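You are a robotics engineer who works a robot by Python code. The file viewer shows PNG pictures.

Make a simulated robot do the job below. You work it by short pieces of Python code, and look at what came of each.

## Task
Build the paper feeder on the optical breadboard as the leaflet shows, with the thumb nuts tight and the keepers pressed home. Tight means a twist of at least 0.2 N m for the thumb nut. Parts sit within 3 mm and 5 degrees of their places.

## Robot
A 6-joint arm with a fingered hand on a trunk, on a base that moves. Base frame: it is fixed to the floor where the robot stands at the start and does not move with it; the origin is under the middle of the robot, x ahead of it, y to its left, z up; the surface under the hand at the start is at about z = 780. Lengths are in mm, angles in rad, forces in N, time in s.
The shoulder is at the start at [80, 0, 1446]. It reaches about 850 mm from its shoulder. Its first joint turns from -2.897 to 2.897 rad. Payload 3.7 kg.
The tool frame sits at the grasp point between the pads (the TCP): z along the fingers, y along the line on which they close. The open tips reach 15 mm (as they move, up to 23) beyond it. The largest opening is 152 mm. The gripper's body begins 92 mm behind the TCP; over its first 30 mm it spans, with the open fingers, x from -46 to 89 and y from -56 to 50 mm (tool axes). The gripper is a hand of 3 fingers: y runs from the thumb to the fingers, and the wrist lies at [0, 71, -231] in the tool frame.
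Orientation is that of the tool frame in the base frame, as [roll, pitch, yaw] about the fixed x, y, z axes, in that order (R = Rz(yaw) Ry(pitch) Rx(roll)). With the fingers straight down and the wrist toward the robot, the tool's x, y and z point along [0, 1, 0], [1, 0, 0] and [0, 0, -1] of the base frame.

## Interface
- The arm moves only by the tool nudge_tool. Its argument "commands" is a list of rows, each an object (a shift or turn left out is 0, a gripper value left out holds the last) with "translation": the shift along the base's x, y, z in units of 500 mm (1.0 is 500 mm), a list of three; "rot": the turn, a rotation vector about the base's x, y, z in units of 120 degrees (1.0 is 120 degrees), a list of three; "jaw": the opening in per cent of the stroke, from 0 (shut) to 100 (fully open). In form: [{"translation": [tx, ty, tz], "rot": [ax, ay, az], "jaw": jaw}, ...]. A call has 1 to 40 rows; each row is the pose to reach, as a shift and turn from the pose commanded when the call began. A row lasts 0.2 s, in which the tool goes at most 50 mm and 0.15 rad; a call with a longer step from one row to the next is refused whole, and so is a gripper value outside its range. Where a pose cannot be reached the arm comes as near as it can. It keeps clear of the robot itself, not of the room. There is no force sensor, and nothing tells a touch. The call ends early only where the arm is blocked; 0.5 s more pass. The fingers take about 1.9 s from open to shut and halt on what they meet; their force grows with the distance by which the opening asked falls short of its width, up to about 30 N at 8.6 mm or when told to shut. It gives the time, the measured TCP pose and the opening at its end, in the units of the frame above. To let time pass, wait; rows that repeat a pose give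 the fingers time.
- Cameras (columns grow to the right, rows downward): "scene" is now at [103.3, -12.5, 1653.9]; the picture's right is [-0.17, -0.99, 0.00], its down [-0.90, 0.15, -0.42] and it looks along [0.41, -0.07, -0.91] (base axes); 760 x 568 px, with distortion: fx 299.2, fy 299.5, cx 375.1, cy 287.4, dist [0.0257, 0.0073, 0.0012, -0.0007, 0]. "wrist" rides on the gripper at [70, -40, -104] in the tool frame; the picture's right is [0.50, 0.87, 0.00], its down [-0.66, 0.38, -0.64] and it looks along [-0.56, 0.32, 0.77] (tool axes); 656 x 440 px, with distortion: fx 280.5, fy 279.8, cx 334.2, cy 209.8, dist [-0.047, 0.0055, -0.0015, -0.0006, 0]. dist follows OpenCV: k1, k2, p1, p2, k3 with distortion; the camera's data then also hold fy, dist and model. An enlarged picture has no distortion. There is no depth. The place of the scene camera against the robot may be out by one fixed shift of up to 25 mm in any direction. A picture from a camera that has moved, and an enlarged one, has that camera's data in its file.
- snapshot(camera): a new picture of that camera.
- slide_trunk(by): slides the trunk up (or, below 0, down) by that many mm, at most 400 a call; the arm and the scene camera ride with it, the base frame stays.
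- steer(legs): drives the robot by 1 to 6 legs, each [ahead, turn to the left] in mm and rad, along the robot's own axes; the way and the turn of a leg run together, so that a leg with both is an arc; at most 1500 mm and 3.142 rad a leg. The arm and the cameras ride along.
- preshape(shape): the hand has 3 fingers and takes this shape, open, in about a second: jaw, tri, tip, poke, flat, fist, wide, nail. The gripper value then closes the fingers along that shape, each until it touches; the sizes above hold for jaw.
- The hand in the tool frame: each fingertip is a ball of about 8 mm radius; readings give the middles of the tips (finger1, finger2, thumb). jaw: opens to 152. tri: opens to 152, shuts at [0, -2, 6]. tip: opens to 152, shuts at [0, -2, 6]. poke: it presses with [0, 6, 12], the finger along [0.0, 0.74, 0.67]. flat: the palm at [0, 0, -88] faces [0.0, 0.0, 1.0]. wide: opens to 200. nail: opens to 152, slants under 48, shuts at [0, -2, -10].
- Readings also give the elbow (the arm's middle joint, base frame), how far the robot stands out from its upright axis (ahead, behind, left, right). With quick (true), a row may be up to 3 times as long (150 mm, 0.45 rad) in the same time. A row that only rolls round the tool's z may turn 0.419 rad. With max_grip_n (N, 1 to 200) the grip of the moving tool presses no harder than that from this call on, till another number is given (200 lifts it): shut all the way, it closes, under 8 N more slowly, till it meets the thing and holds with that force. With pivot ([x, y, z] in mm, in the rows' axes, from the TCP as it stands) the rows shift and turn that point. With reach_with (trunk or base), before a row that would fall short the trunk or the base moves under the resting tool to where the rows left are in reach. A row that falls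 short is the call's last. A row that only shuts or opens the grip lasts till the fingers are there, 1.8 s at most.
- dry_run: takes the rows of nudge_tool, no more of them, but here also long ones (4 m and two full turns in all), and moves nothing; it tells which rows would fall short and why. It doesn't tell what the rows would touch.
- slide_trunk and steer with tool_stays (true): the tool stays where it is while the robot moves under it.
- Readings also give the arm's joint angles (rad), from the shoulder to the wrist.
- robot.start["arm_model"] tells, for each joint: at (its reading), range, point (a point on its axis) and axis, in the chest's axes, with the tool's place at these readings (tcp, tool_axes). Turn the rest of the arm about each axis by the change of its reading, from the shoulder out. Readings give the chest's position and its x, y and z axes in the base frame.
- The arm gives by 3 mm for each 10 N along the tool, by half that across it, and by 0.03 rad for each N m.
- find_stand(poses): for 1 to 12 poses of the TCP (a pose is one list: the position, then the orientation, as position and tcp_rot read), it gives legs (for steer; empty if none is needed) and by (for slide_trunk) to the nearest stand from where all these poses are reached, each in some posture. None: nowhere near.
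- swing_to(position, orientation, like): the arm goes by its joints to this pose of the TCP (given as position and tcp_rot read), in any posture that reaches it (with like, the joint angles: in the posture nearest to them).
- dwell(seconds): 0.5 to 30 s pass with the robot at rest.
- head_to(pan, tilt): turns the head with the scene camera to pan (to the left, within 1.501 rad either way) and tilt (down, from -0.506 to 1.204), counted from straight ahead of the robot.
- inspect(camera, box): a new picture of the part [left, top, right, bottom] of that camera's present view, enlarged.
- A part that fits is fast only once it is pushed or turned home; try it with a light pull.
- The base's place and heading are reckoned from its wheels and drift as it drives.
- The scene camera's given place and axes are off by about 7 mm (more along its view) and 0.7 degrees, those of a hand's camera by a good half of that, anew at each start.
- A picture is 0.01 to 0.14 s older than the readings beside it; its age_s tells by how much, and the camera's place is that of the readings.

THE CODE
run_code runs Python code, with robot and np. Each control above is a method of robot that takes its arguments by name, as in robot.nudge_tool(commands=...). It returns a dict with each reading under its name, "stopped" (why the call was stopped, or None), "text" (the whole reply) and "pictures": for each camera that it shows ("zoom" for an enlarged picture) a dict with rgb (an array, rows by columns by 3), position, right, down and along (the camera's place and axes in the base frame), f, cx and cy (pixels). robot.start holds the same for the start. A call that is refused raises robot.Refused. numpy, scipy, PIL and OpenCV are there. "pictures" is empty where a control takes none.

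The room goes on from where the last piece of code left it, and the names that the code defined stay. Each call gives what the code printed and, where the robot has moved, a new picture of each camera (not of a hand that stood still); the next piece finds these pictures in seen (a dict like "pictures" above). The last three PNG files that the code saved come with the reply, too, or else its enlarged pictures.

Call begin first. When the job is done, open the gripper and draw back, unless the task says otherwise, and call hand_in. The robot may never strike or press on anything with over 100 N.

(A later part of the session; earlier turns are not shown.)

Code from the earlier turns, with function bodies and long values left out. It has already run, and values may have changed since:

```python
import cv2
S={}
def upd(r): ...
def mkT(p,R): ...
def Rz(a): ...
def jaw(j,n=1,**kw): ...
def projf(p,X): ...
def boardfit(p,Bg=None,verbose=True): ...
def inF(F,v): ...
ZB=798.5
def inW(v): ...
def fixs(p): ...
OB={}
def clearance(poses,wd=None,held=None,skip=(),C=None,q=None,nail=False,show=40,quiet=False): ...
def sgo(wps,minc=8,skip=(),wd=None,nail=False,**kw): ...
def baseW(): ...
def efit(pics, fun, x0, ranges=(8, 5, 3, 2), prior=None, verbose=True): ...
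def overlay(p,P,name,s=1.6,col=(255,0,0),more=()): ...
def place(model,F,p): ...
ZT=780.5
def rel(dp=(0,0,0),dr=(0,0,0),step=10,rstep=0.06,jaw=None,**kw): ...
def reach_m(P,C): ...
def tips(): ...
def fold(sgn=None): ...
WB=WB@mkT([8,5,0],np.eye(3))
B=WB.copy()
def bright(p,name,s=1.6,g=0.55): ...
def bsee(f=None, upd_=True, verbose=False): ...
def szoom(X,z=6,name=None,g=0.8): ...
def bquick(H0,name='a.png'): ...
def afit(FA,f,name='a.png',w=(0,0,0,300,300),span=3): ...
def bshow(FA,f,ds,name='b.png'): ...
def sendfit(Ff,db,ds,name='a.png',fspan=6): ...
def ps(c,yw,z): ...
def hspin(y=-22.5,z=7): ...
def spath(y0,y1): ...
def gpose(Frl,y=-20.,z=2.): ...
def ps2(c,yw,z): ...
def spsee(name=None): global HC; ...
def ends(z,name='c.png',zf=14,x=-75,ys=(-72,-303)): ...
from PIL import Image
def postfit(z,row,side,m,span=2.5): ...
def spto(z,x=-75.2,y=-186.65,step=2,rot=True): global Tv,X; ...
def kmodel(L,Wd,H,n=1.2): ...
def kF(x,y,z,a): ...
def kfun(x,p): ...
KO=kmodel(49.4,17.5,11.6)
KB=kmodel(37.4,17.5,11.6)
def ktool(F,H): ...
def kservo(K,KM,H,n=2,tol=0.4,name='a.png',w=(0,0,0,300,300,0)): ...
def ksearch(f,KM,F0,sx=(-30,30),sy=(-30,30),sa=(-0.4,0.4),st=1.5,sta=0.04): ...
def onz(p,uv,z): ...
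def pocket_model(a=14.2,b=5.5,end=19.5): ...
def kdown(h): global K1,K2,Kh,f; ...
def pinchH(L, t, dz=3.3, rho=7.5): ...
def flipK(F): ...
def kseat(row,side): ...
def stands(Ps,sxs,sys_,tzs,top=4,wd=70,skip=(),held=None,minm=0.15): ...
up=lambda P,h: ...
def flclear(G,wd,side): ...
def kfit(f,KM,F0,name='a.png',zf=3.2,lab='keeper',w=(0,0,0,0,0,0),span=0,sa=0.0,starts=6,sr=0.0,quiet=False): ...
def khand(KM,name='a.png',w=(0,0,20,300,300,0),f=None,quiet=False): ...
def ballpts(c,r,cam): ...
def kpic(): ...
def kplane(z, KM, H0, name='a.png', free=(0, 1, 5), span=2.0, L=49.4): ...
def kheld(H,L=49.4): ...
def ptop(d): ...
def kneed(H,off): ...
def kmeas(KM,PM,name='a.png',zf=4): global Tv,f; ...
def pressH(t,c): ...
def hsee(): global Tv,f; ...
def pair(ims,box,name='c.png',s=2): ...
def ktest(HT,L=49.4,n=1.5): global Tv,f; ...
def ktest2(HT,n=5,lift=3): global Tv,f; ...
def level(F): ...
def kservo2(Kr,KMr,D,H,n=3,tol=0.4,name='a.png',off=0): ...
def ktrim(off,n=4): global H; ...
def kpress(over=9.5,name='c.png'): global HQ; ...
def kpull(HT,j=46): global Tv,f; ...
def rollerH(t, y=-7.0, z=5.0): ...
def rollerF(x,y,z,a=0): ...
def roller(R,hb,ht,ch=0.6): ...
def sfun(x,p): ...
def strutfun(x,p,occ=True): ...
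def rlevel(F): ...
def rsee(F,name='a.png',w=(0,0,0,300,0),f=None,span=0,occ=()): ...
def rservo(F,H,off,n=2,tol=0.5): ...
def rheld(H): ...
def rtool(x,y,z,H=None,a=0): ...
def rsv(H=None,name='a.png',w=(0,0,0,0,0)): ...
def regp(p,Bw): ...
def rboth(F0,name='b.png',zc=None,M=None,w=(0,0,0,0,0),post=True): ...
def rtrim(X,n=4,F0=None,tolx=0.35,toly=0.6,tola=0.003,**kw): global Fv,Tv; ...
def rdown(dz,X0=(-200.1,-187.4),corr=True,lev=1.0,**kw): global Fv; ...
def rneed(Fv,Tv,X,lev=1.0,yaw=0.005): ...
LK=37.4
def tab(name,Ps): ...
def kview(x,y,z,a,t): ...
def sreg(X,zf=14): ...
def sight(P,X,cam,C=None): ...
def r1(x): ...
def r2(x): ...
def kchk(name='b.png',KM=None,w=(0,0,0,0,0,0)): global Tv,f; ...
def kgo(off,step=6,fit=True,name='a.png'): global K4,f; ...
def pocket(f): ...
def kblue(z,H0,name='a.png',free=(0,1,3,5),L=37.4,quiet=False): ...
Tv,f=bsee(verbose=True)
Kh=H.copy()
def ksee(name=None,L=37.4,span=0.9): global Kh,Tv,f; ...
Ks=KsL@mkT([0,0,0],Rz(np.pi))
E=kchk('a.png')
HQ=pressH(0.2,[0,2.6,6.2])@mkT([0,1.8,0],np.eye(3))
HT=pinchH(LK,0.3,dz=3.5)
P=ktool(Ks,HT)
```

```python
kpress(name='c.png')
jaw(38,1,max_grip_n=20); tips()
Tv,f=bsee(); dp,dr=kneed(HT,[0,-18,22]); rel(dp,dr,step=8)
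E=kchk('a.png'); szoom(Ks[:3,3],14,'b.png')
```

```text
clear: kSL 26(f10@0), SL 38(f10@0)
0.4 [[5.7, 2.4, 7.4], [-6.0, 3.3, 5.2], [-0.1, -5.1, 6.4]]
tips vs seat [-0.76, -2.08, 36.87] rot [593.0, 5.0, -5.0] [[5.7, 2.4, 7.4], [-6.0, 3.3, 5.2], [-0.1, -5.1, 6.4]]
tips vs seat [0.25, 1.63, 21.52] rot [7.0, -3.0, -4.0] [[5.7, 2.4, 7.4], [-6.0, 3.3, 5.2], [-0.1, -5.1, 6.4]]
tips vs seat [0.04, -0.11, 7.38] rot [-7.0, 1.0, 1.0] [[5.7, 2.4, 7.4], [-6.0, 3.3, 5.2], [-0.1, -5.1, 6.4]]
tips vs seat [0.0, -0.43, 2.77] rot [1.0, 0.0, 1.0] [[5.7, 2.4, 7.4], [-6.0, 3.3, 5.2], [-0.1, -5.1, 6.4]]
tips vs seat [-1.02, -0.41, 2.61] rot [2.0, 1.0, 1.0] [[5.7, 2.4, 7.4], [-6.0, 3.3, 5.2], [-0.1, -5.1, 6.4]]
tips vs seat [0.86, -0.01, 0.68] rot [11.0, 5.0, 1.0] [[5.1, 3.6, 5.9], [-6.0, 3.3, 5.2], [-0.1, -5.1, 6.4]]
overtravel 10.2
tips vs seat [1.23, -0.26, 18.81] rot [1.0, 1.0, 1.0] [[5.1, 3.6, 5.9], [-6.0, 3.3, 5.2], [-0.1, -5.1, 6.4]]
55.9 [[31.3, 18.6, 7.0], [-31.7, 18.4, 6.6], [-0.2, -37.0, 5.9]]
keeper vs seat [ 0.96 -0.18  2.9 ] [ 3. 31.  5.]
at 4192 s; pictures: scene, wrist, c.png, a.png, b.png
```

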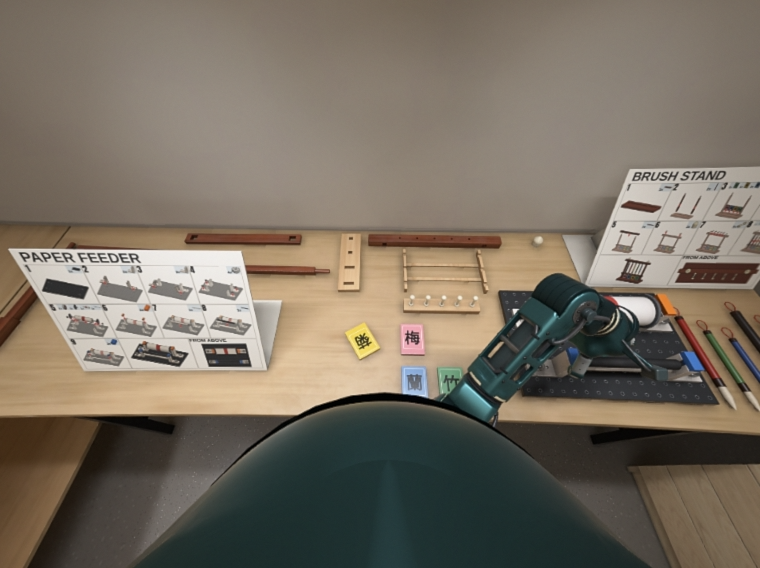

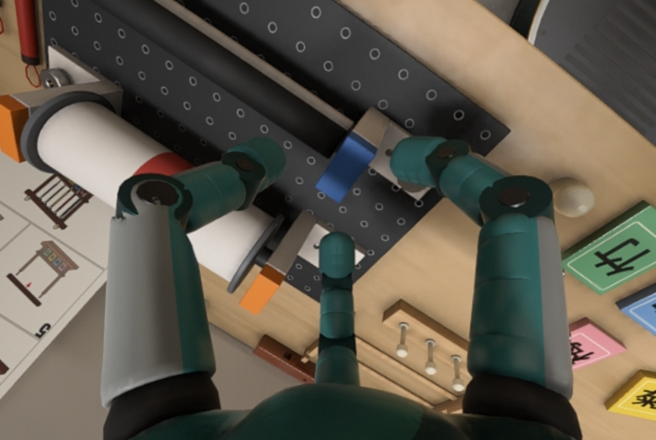

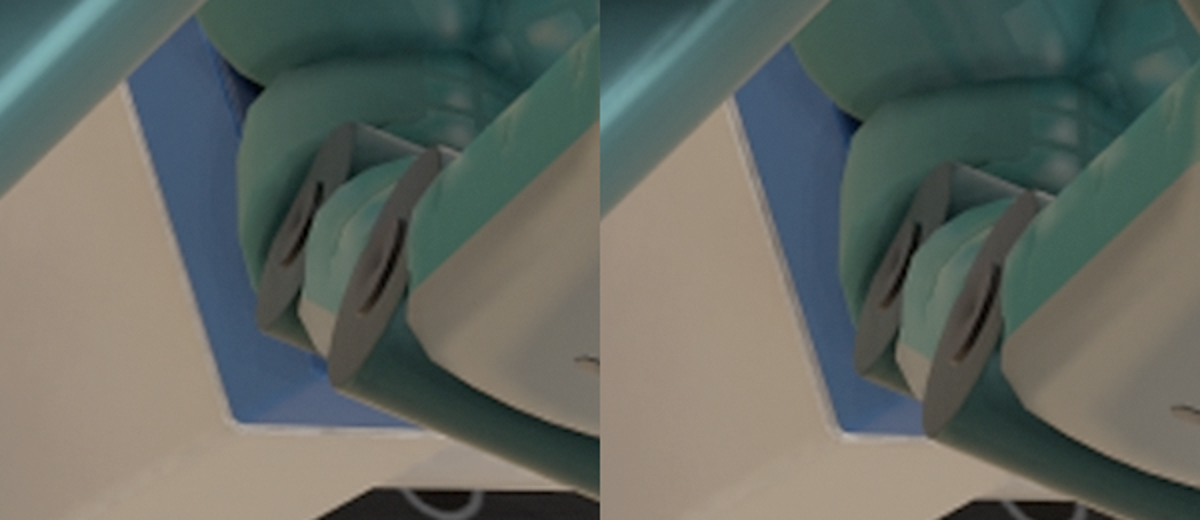

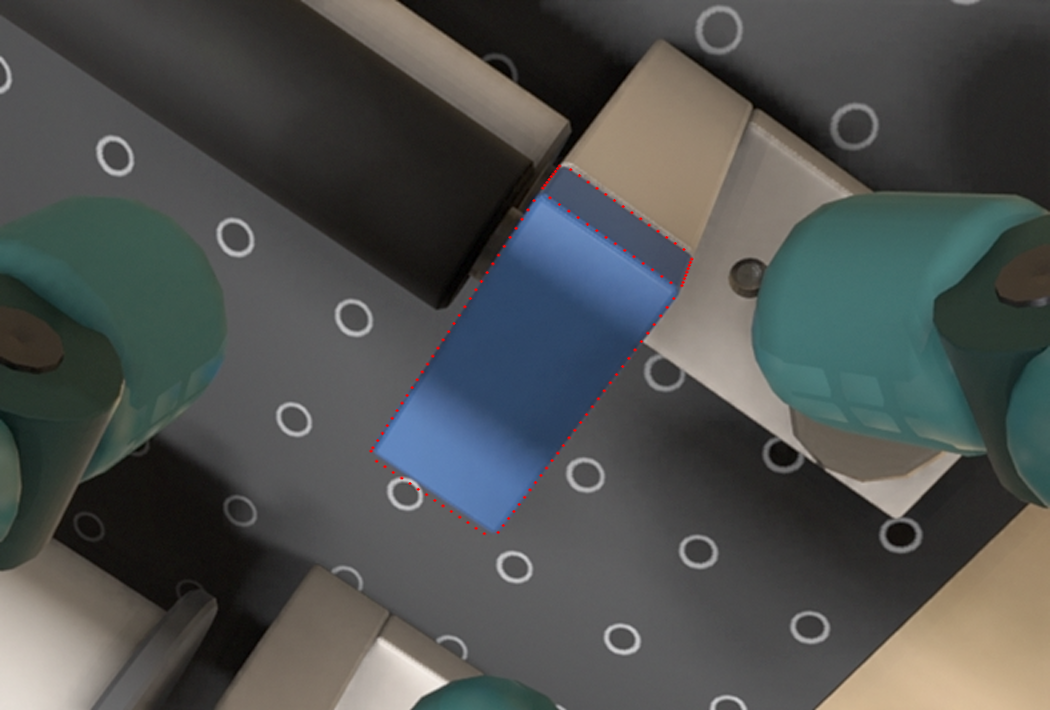

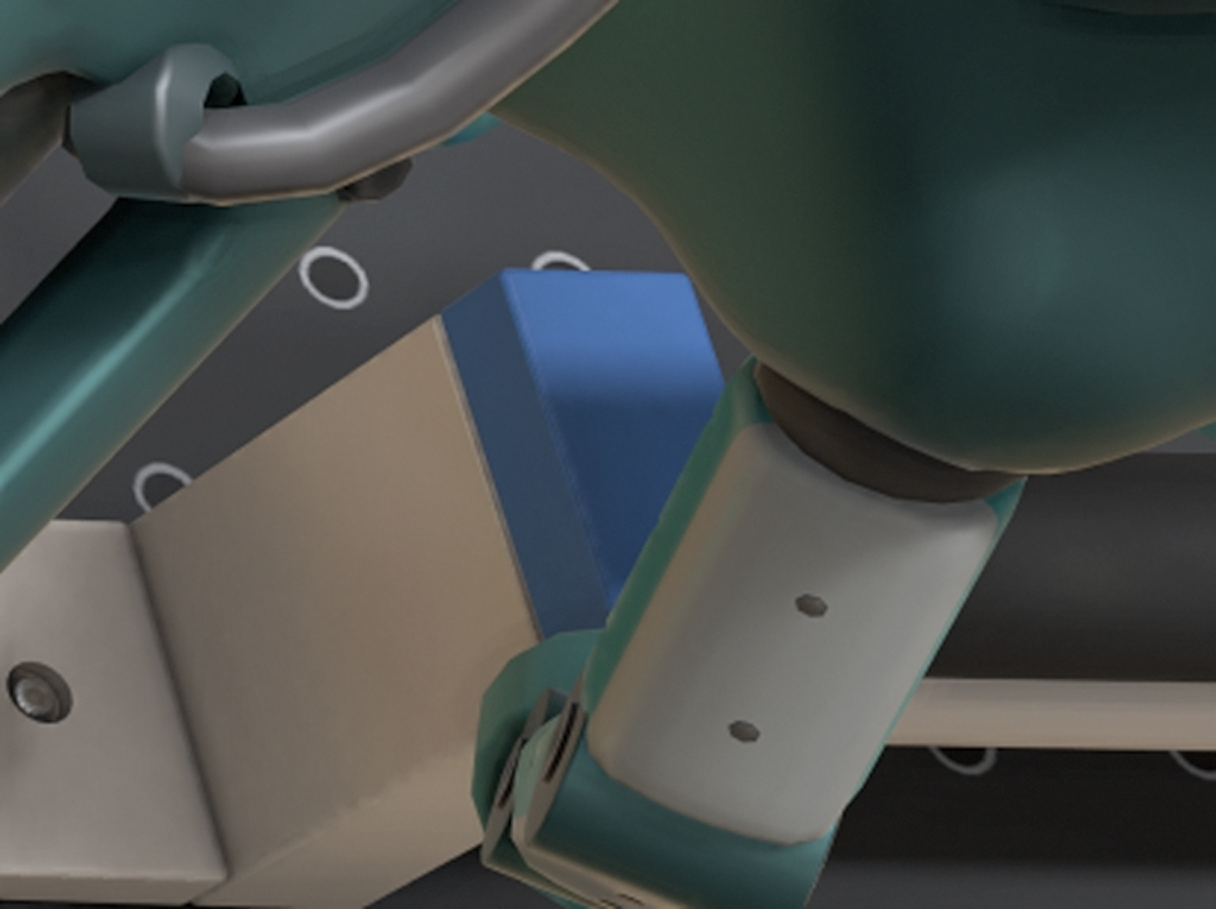

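```python
kpull(HT,38)
```

```text
55.8 [[31.3, 18.6, 7.0], [-31.7, 18.4, 6.6], [-0.2, -37.0, 5.9]]
err [0.16 0.18 0.07]
22.7 [[24.9, 14.5, 6.4], [-25.2, 14.8, 5.9], [-0.4, -3.4, 3.2]]
22.7 [[24.9, 14.5, 6.4], [-25.2, 14.8, 5.9], [-0.4, -3.4, 3.2]]
22.4 [[24.9, 14.5, 6.4], [-25.2, 14.8, 5.9], [-0.4, -3.4, 3.2]]
hand rose 2.52070411831716
58.1 [[31.6, 19.2, 6.4], [-32.9, 19.2, 6.0], [0.0, -36.9, 6.4]]
at 4212 s; pictures: scene, wrist, c.png, b.png
```

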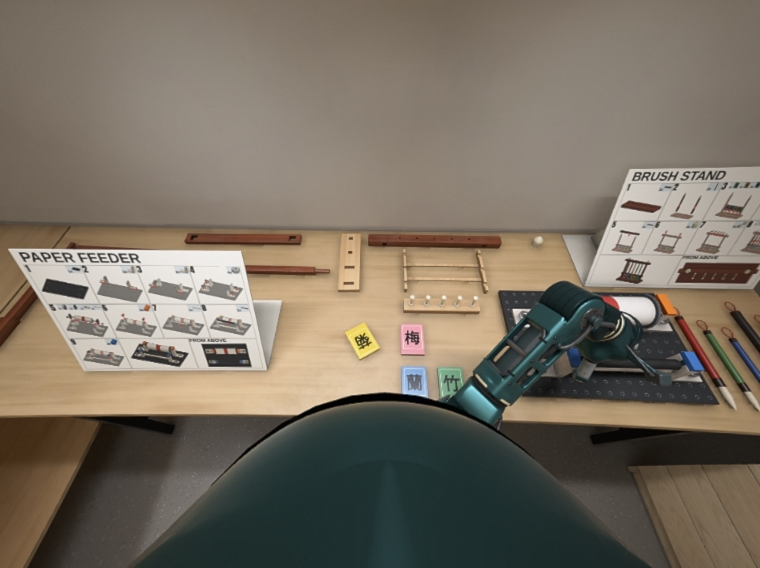

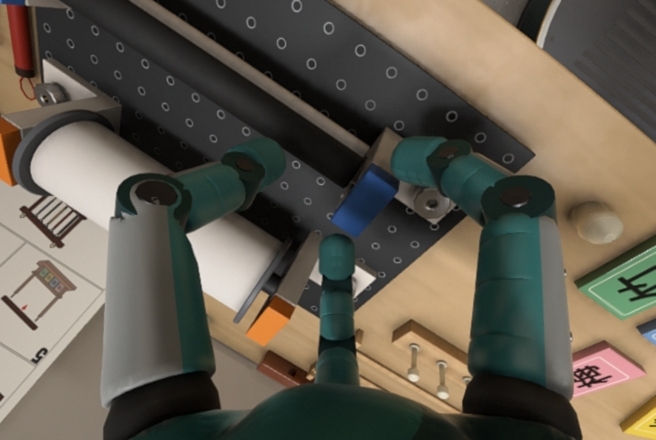

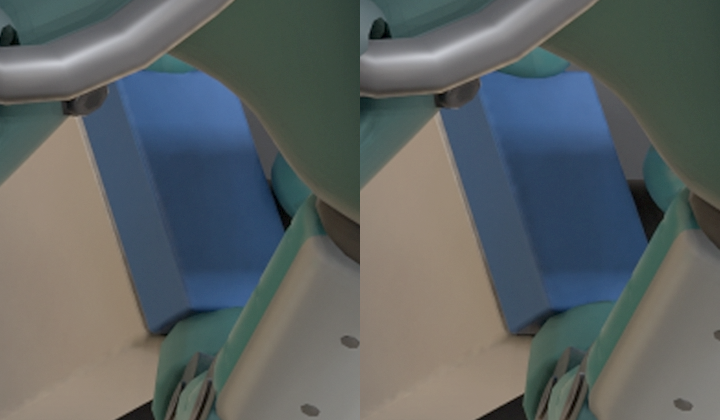

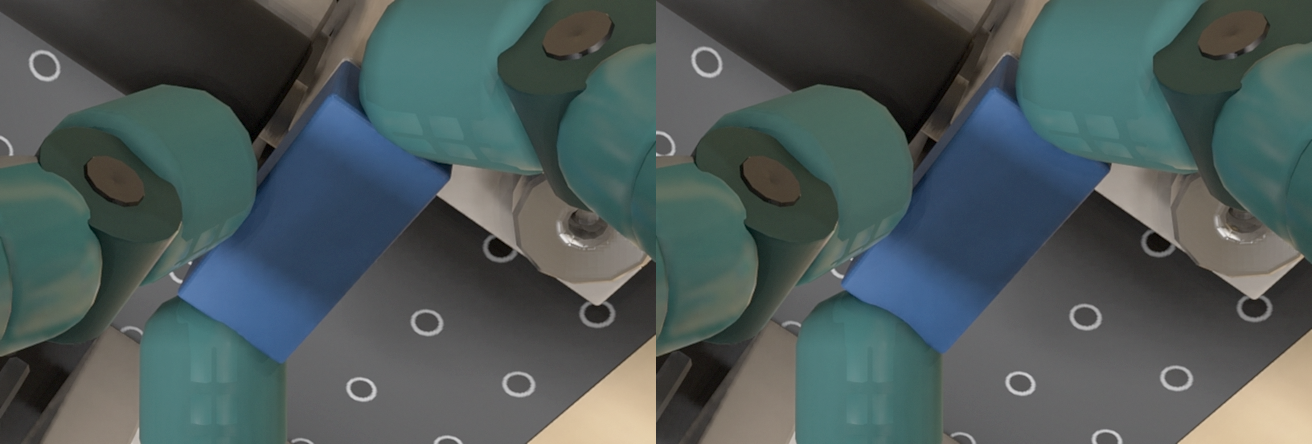

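```python
rel([0,0,25],step=5); sgo([(S['p']+[0,0,50],S['R'])])
fold(1)
szoom(inW([-140,-187,ZB+50]),3.6,'a.png')
def two(Xs,name,zf=11):
    ims=[np.asarray(szoom(X,zf)['rgb'])[60:-60,80:-80] for X in Xs]; h=min(i.shape[0] for i in ims)
    Image.fromarray((255*(np.hstack([i[:h] for i in ims])/255.)**0.8).astype(np.uint8)).save(name)
two([inW([-200,-60,ZB+50]),inW([-200,-310,ZB+50])],'b.png'); two([inW([-75,-60,ZB+55]),inW([-75,-310,ZB+55])],'c.png')
```

```text
clear: kSL 30(f20@0)
clear:
at 4221 s; pictures: scene, wrist, a.png, b.png, c.png
```

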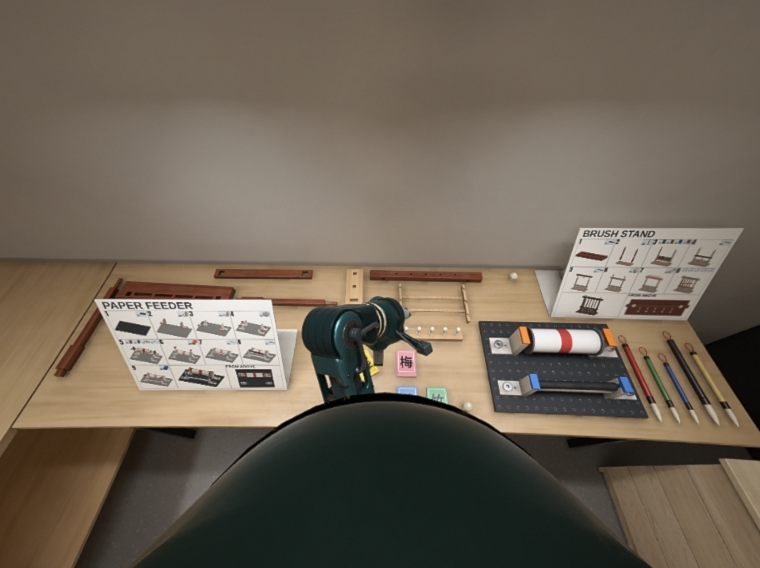

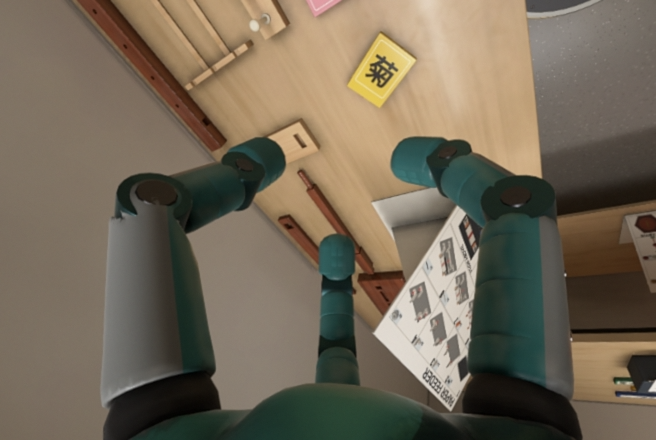

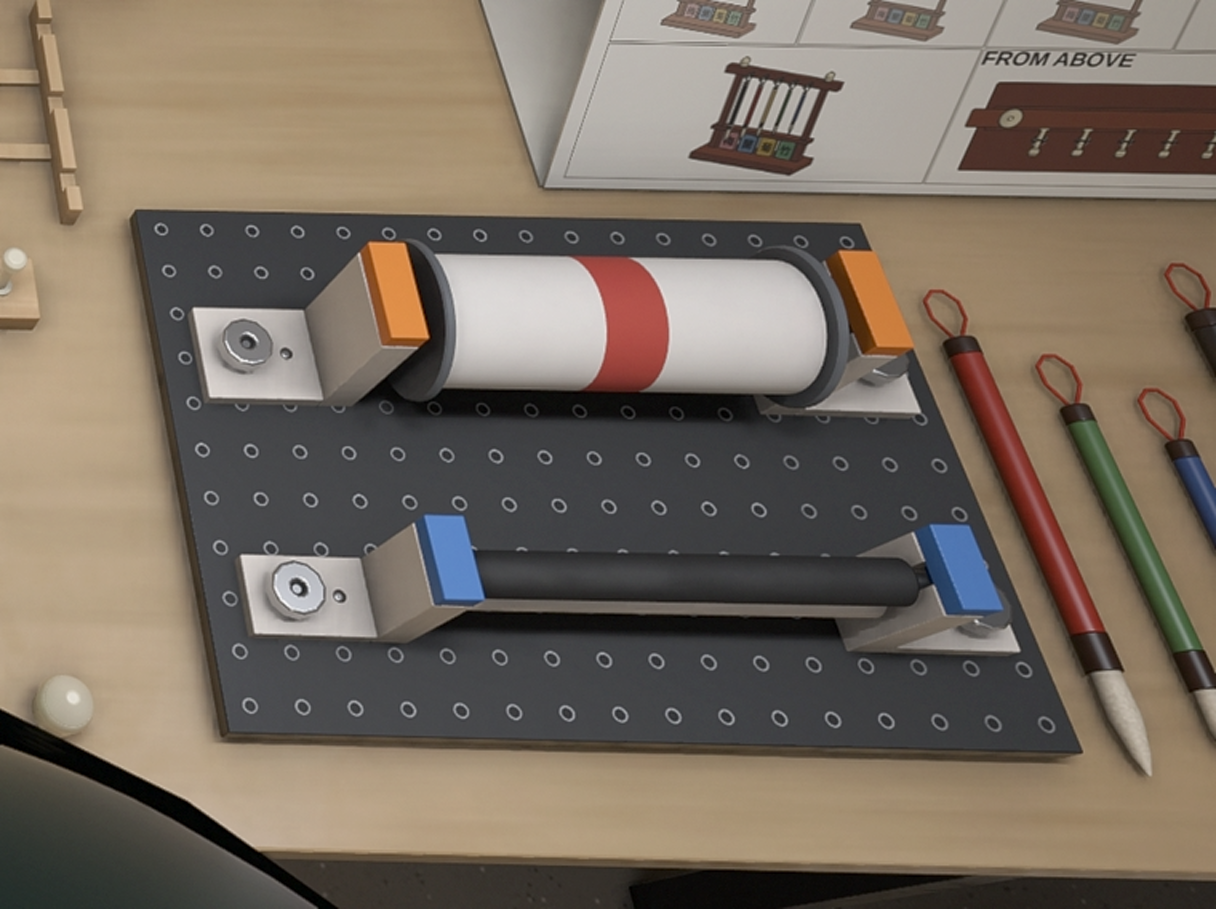

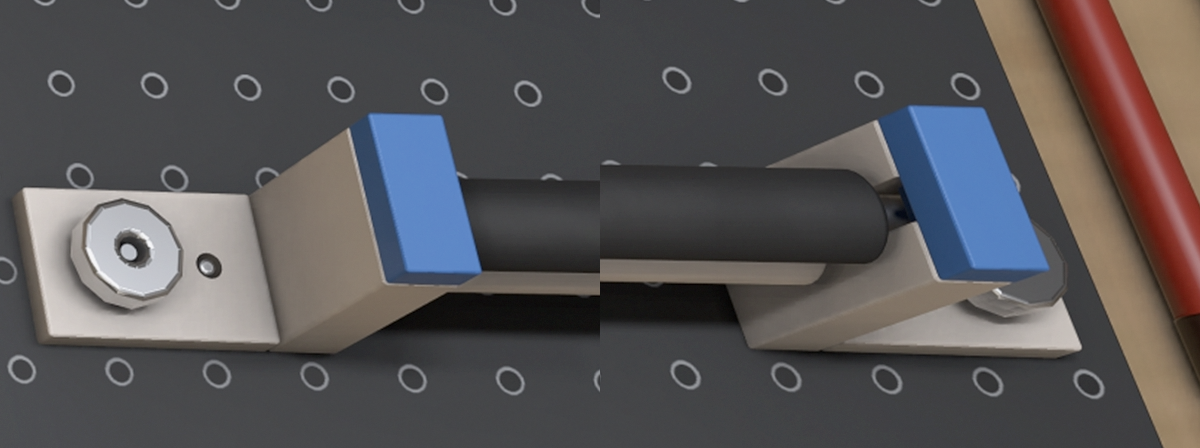

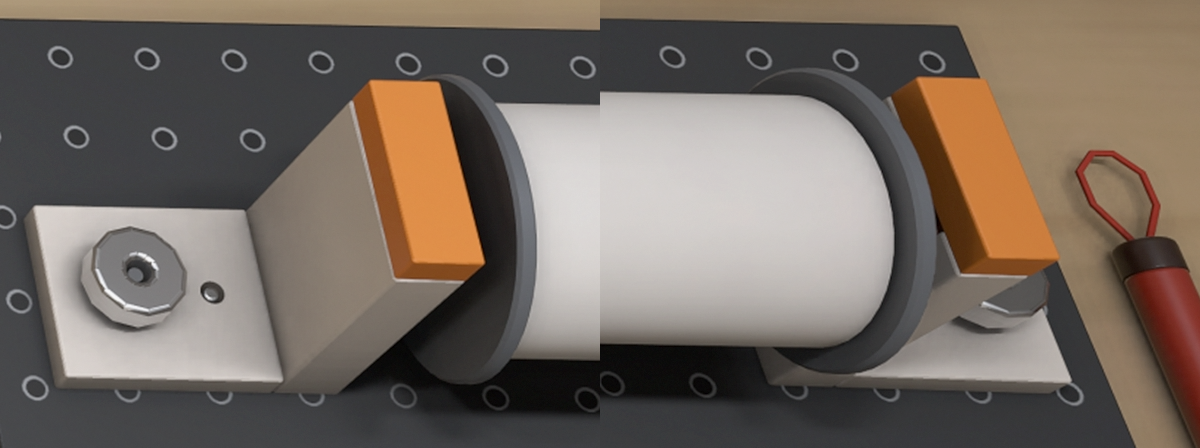

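```python
s1=szoom(inW([-140,-187,ZB+30]),4); Bs=boardfit(s1,verbose=True); Dk=Bs@np.linalg.inv(B)
def sz(X,zf=14): return regp(szoom((Dk@np.r_[X,1])[:3],zf),Bs)
ims=[]
for row,side,KM in ((-200,'L',KB),(-200,'R',KB),(-75,'L',KO),(-75,'R',KO)):
    K=kseat(row,side); s=sz(inF(K,[0,0,-6]),16)
    un=lambda x: K@mkT([x[0],x[1],0],Rz(x[2])); x,sd=efit([s],lambda x,p: place(KM,un(x),p),np.zeros(3),(8,5,3,2),verbose=False)
    print(row,side,'keeper offset',x.round(3)); P_,_,v=place(KM,un(x),s); q=dict(s); q['rgb']=(255*(s['rgb']/255.)**0.8).astype(np.uint8); overlay(q,P_[v],'t.png',1.0); ims.append(np.asarray(Image.open('t.png').convert('RGB'))[100:-100,200:-200])
h=min(i.shape[0] for i in ims); Image.fromarray(np.hstack([i[:h] for i in ims])).save('a.png')
import os; os.remove('t.png')
Image.fromarray(np.asarray(robot.start['pictures']['scene']['rgb'])).resize((1216,909),Image.BICUBIC).save('b.png')
Image.fromarray(np.asarray(robot.snapshot(camera='scene')['pictures']['scene']['rgb'])).resize((1216,909),Image.BICUBIC).save('c.png')
```

```text
board: n 87 rms 0.04 shift [-0.75 -3.58  0.42] rot [-0.49 -0.22  0.27]
-200 L keeper offset [-0.83 -0.   -0.01]
-200 R keeper offset [-0.16  0.5  -0.01]
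-75 L keeper offset [-0.78  0.2  -0.01]
-75 R keeper offset [ 0.28  0.2  -0.01]
at 4221 s; pictures: a.png, b.png, c.png
```

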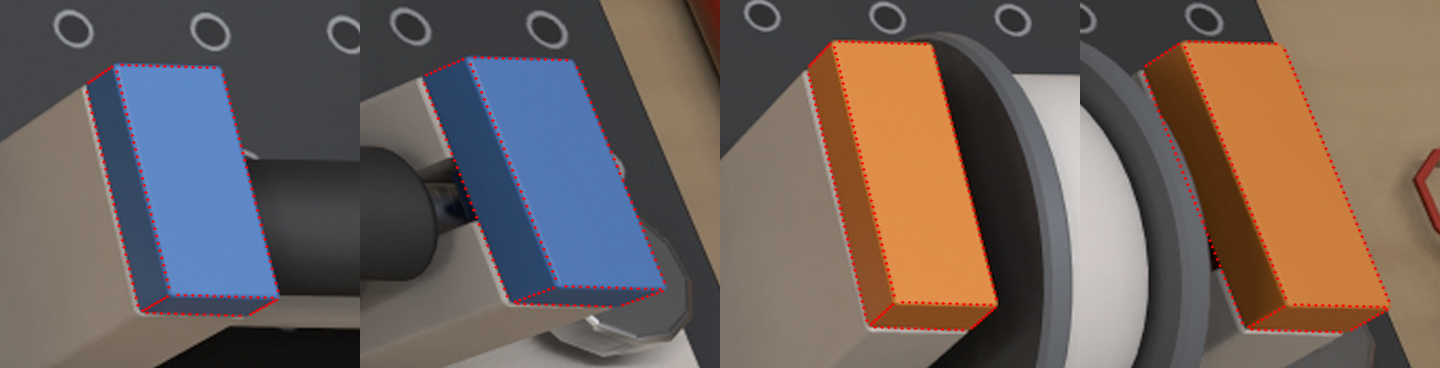

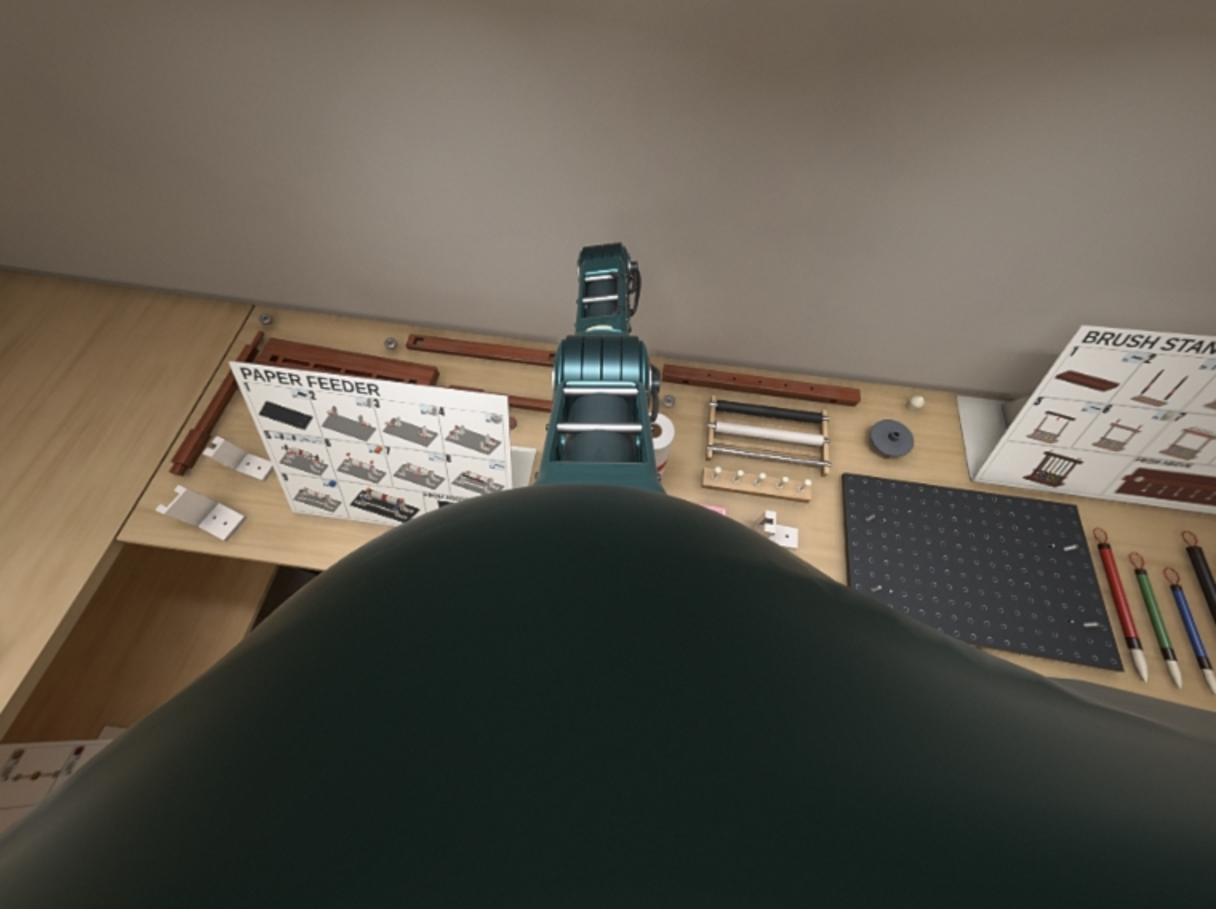

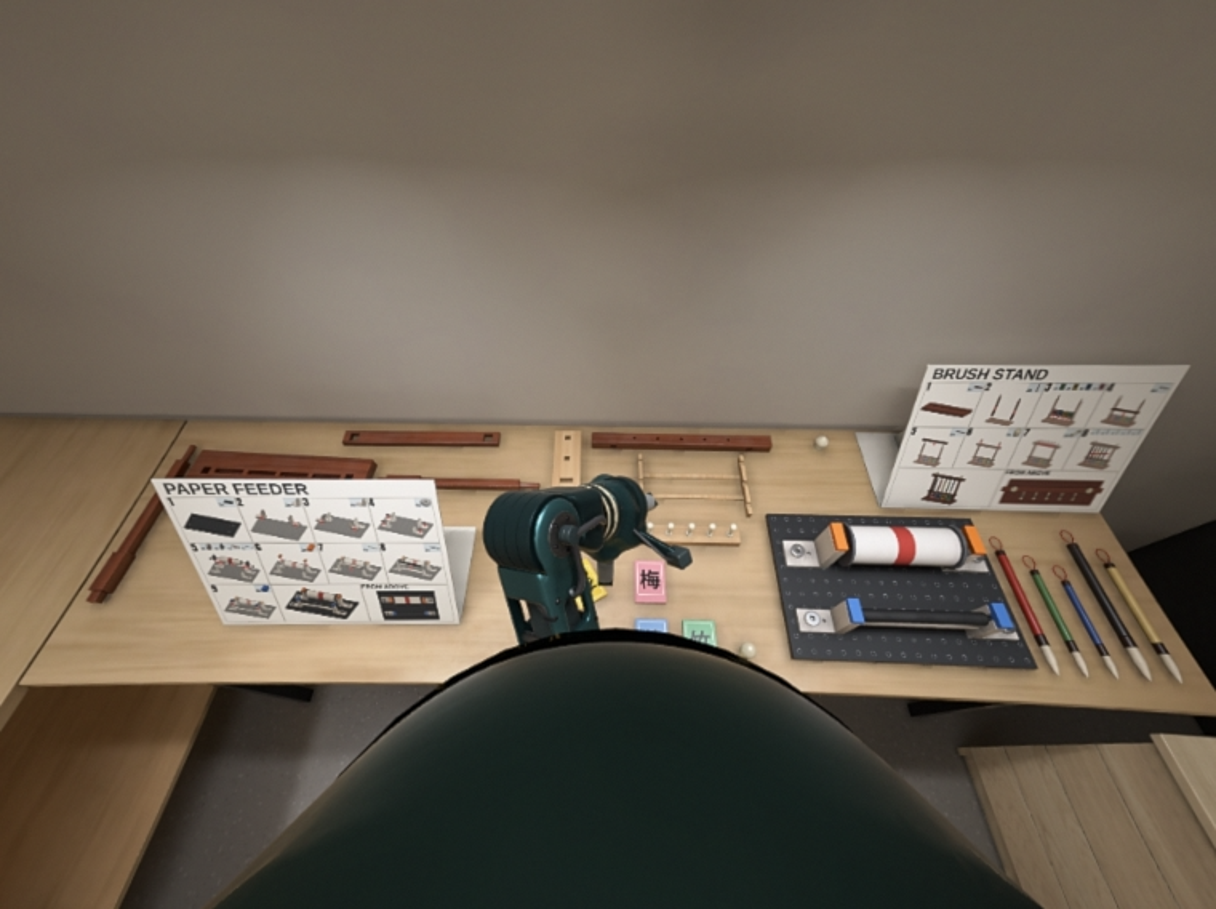

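```python
print(clearance([(S['p'],S['R'])],wd=152,show=200))
jaw(100,2,max_grip_n=30); tips(); upd(robot.dwell(seconds=3))
def ortho_(p,Bw,z=ZT+12):
    ys=np.arange(1150,-650,-1.5); xs=np.arange(260,-330,-1.5); Y,X=np.meshgrid(ys,xs)
    P=np.c_[X.ravel(),Y.ravel(),np.full(X.size,z-ZB)]@Bw[:3,:3].T+Bw[:3,3]; u=projf(p,P).astype(np.float32)
    return cv2.remap(np.asarray(p['rgb']),u[:,0].reshape(X.shape),u[:,1].reshape(X.shape),cv2.INTER_CUBIC)
p0=fixs(robot.start['pictures']['scene']); p1=fixs(robot.snapshot(camera='scene')['pictures']['scene'])
c=[onz(p0,np.array(u)/1.6,ZB) for u in ((843,474),(1078,505),(1124,670))]
ey=(c[0]-c[1]); ey/=np.linalg.norm(ey); ex=np.cross(ey,[0,0,1.]); B0=mkT(c[0]-12.5*ex-12.5*ey,np.array([ex,ey,[0,0,1.]]).T); print(np.linalg.norm(c[0]-c[1]),np.linalg.norm(c[2]-c[1]))
a=ortho_(p0,B0); b_=ortho_(p1,Bs); im=np.vstack([a,b_]).copy()
for y in range(0,im.shape[1],67): im[::3,y]=(0,255,255)
for k in (0,1):
    for x in range(0,a.shape[0],67): im[k*a.shape[0]+x,::3]=(0,255,255)
Image.fromarray(im).save('a.png')
p=robot.inspect(camera='scene',box=[170,360,290,400])['pictures']['zoom']; bright(p,'b.png',g=1.0)
szoom(inW([-140,-187,ZB+50]),3.6,'c.png')
```

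```text
clear: leaf1 190(f20@0)
189.77416049359633
152.2 [[73.5, 42.2, 7.2], [-73.1, 41.8, 7.0], [0.2, -84.8, 7.1]]
403.1511541584223 271.69008272542897
at 4227 s; pictures: scene, wrist, a.png, b.png, c.png
```

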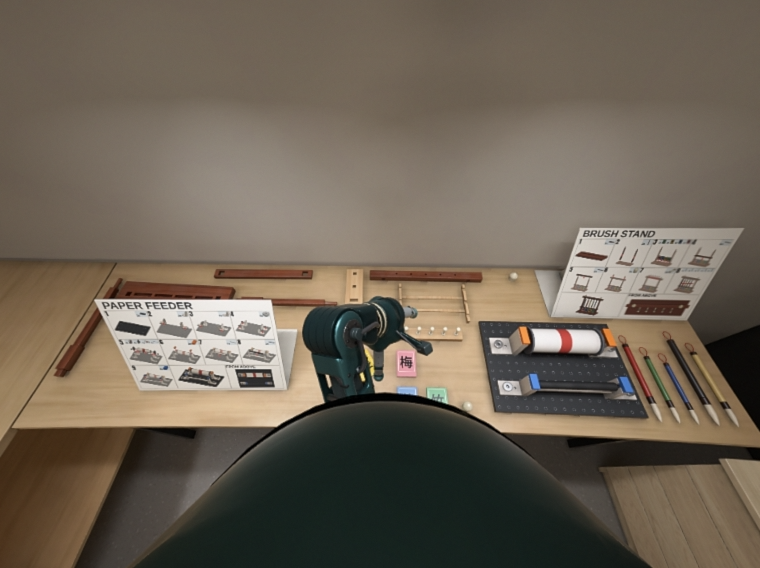

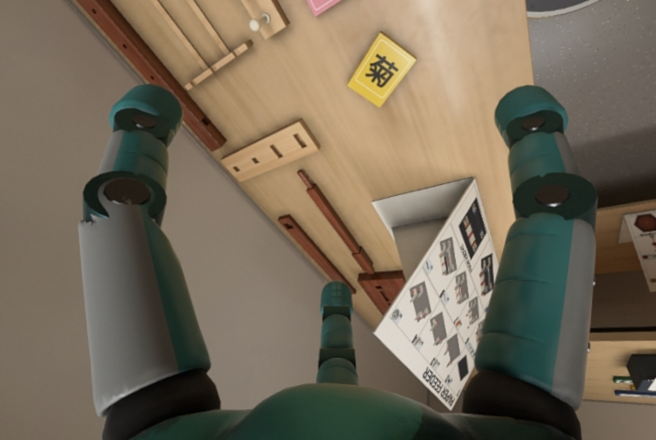

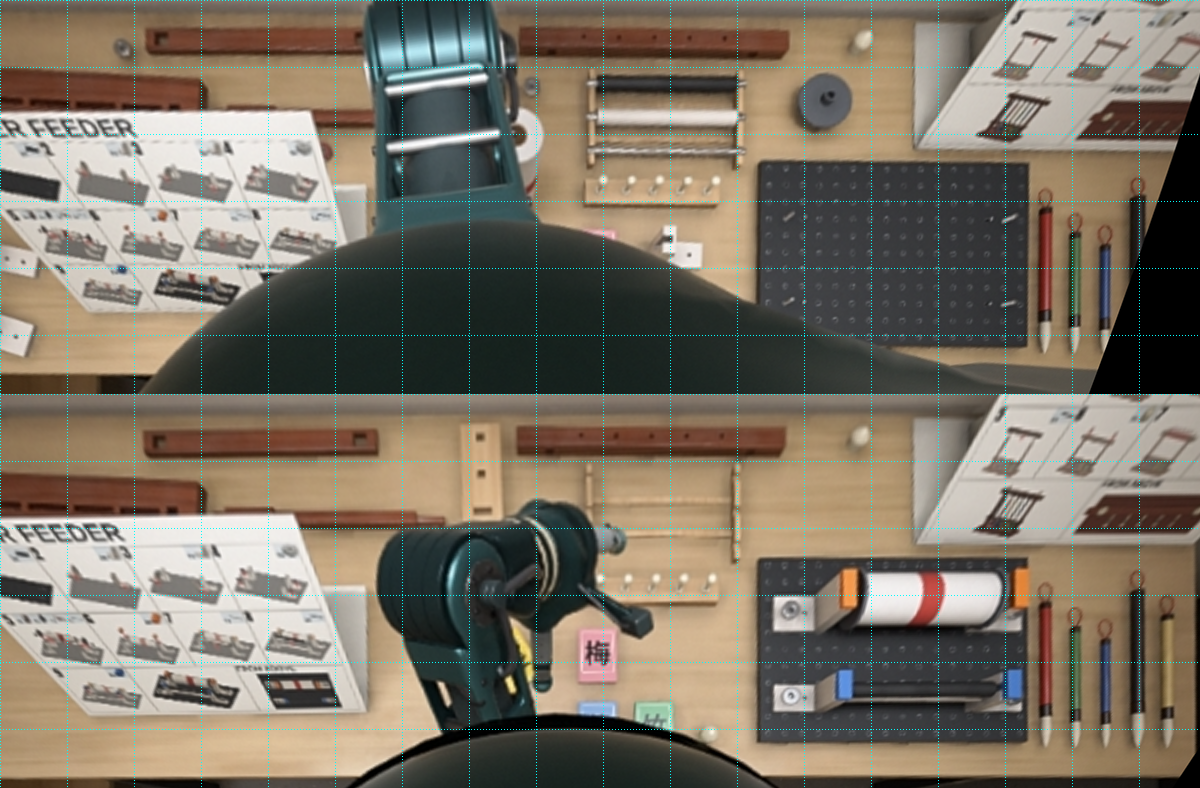

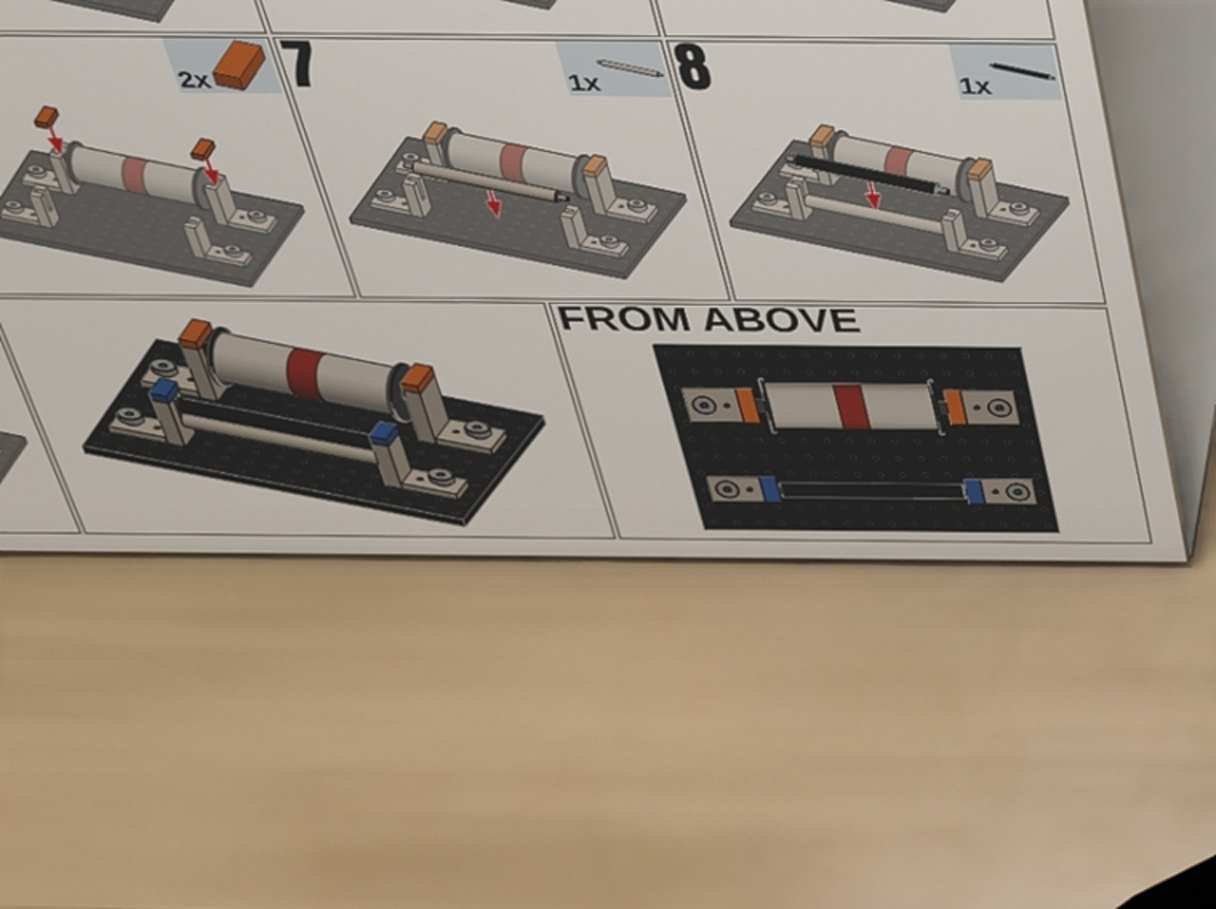

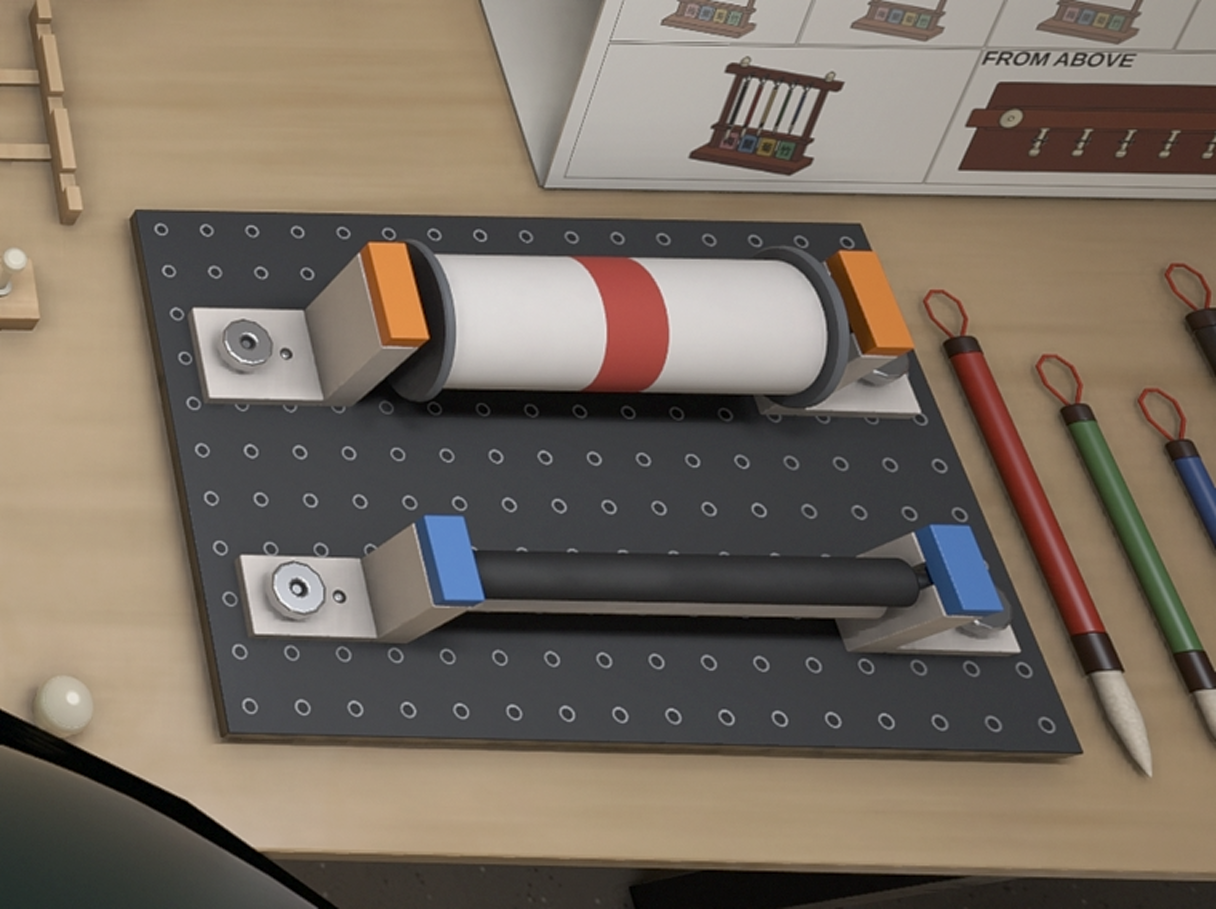

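Request:
hand_in()

```text
Handed in.
```

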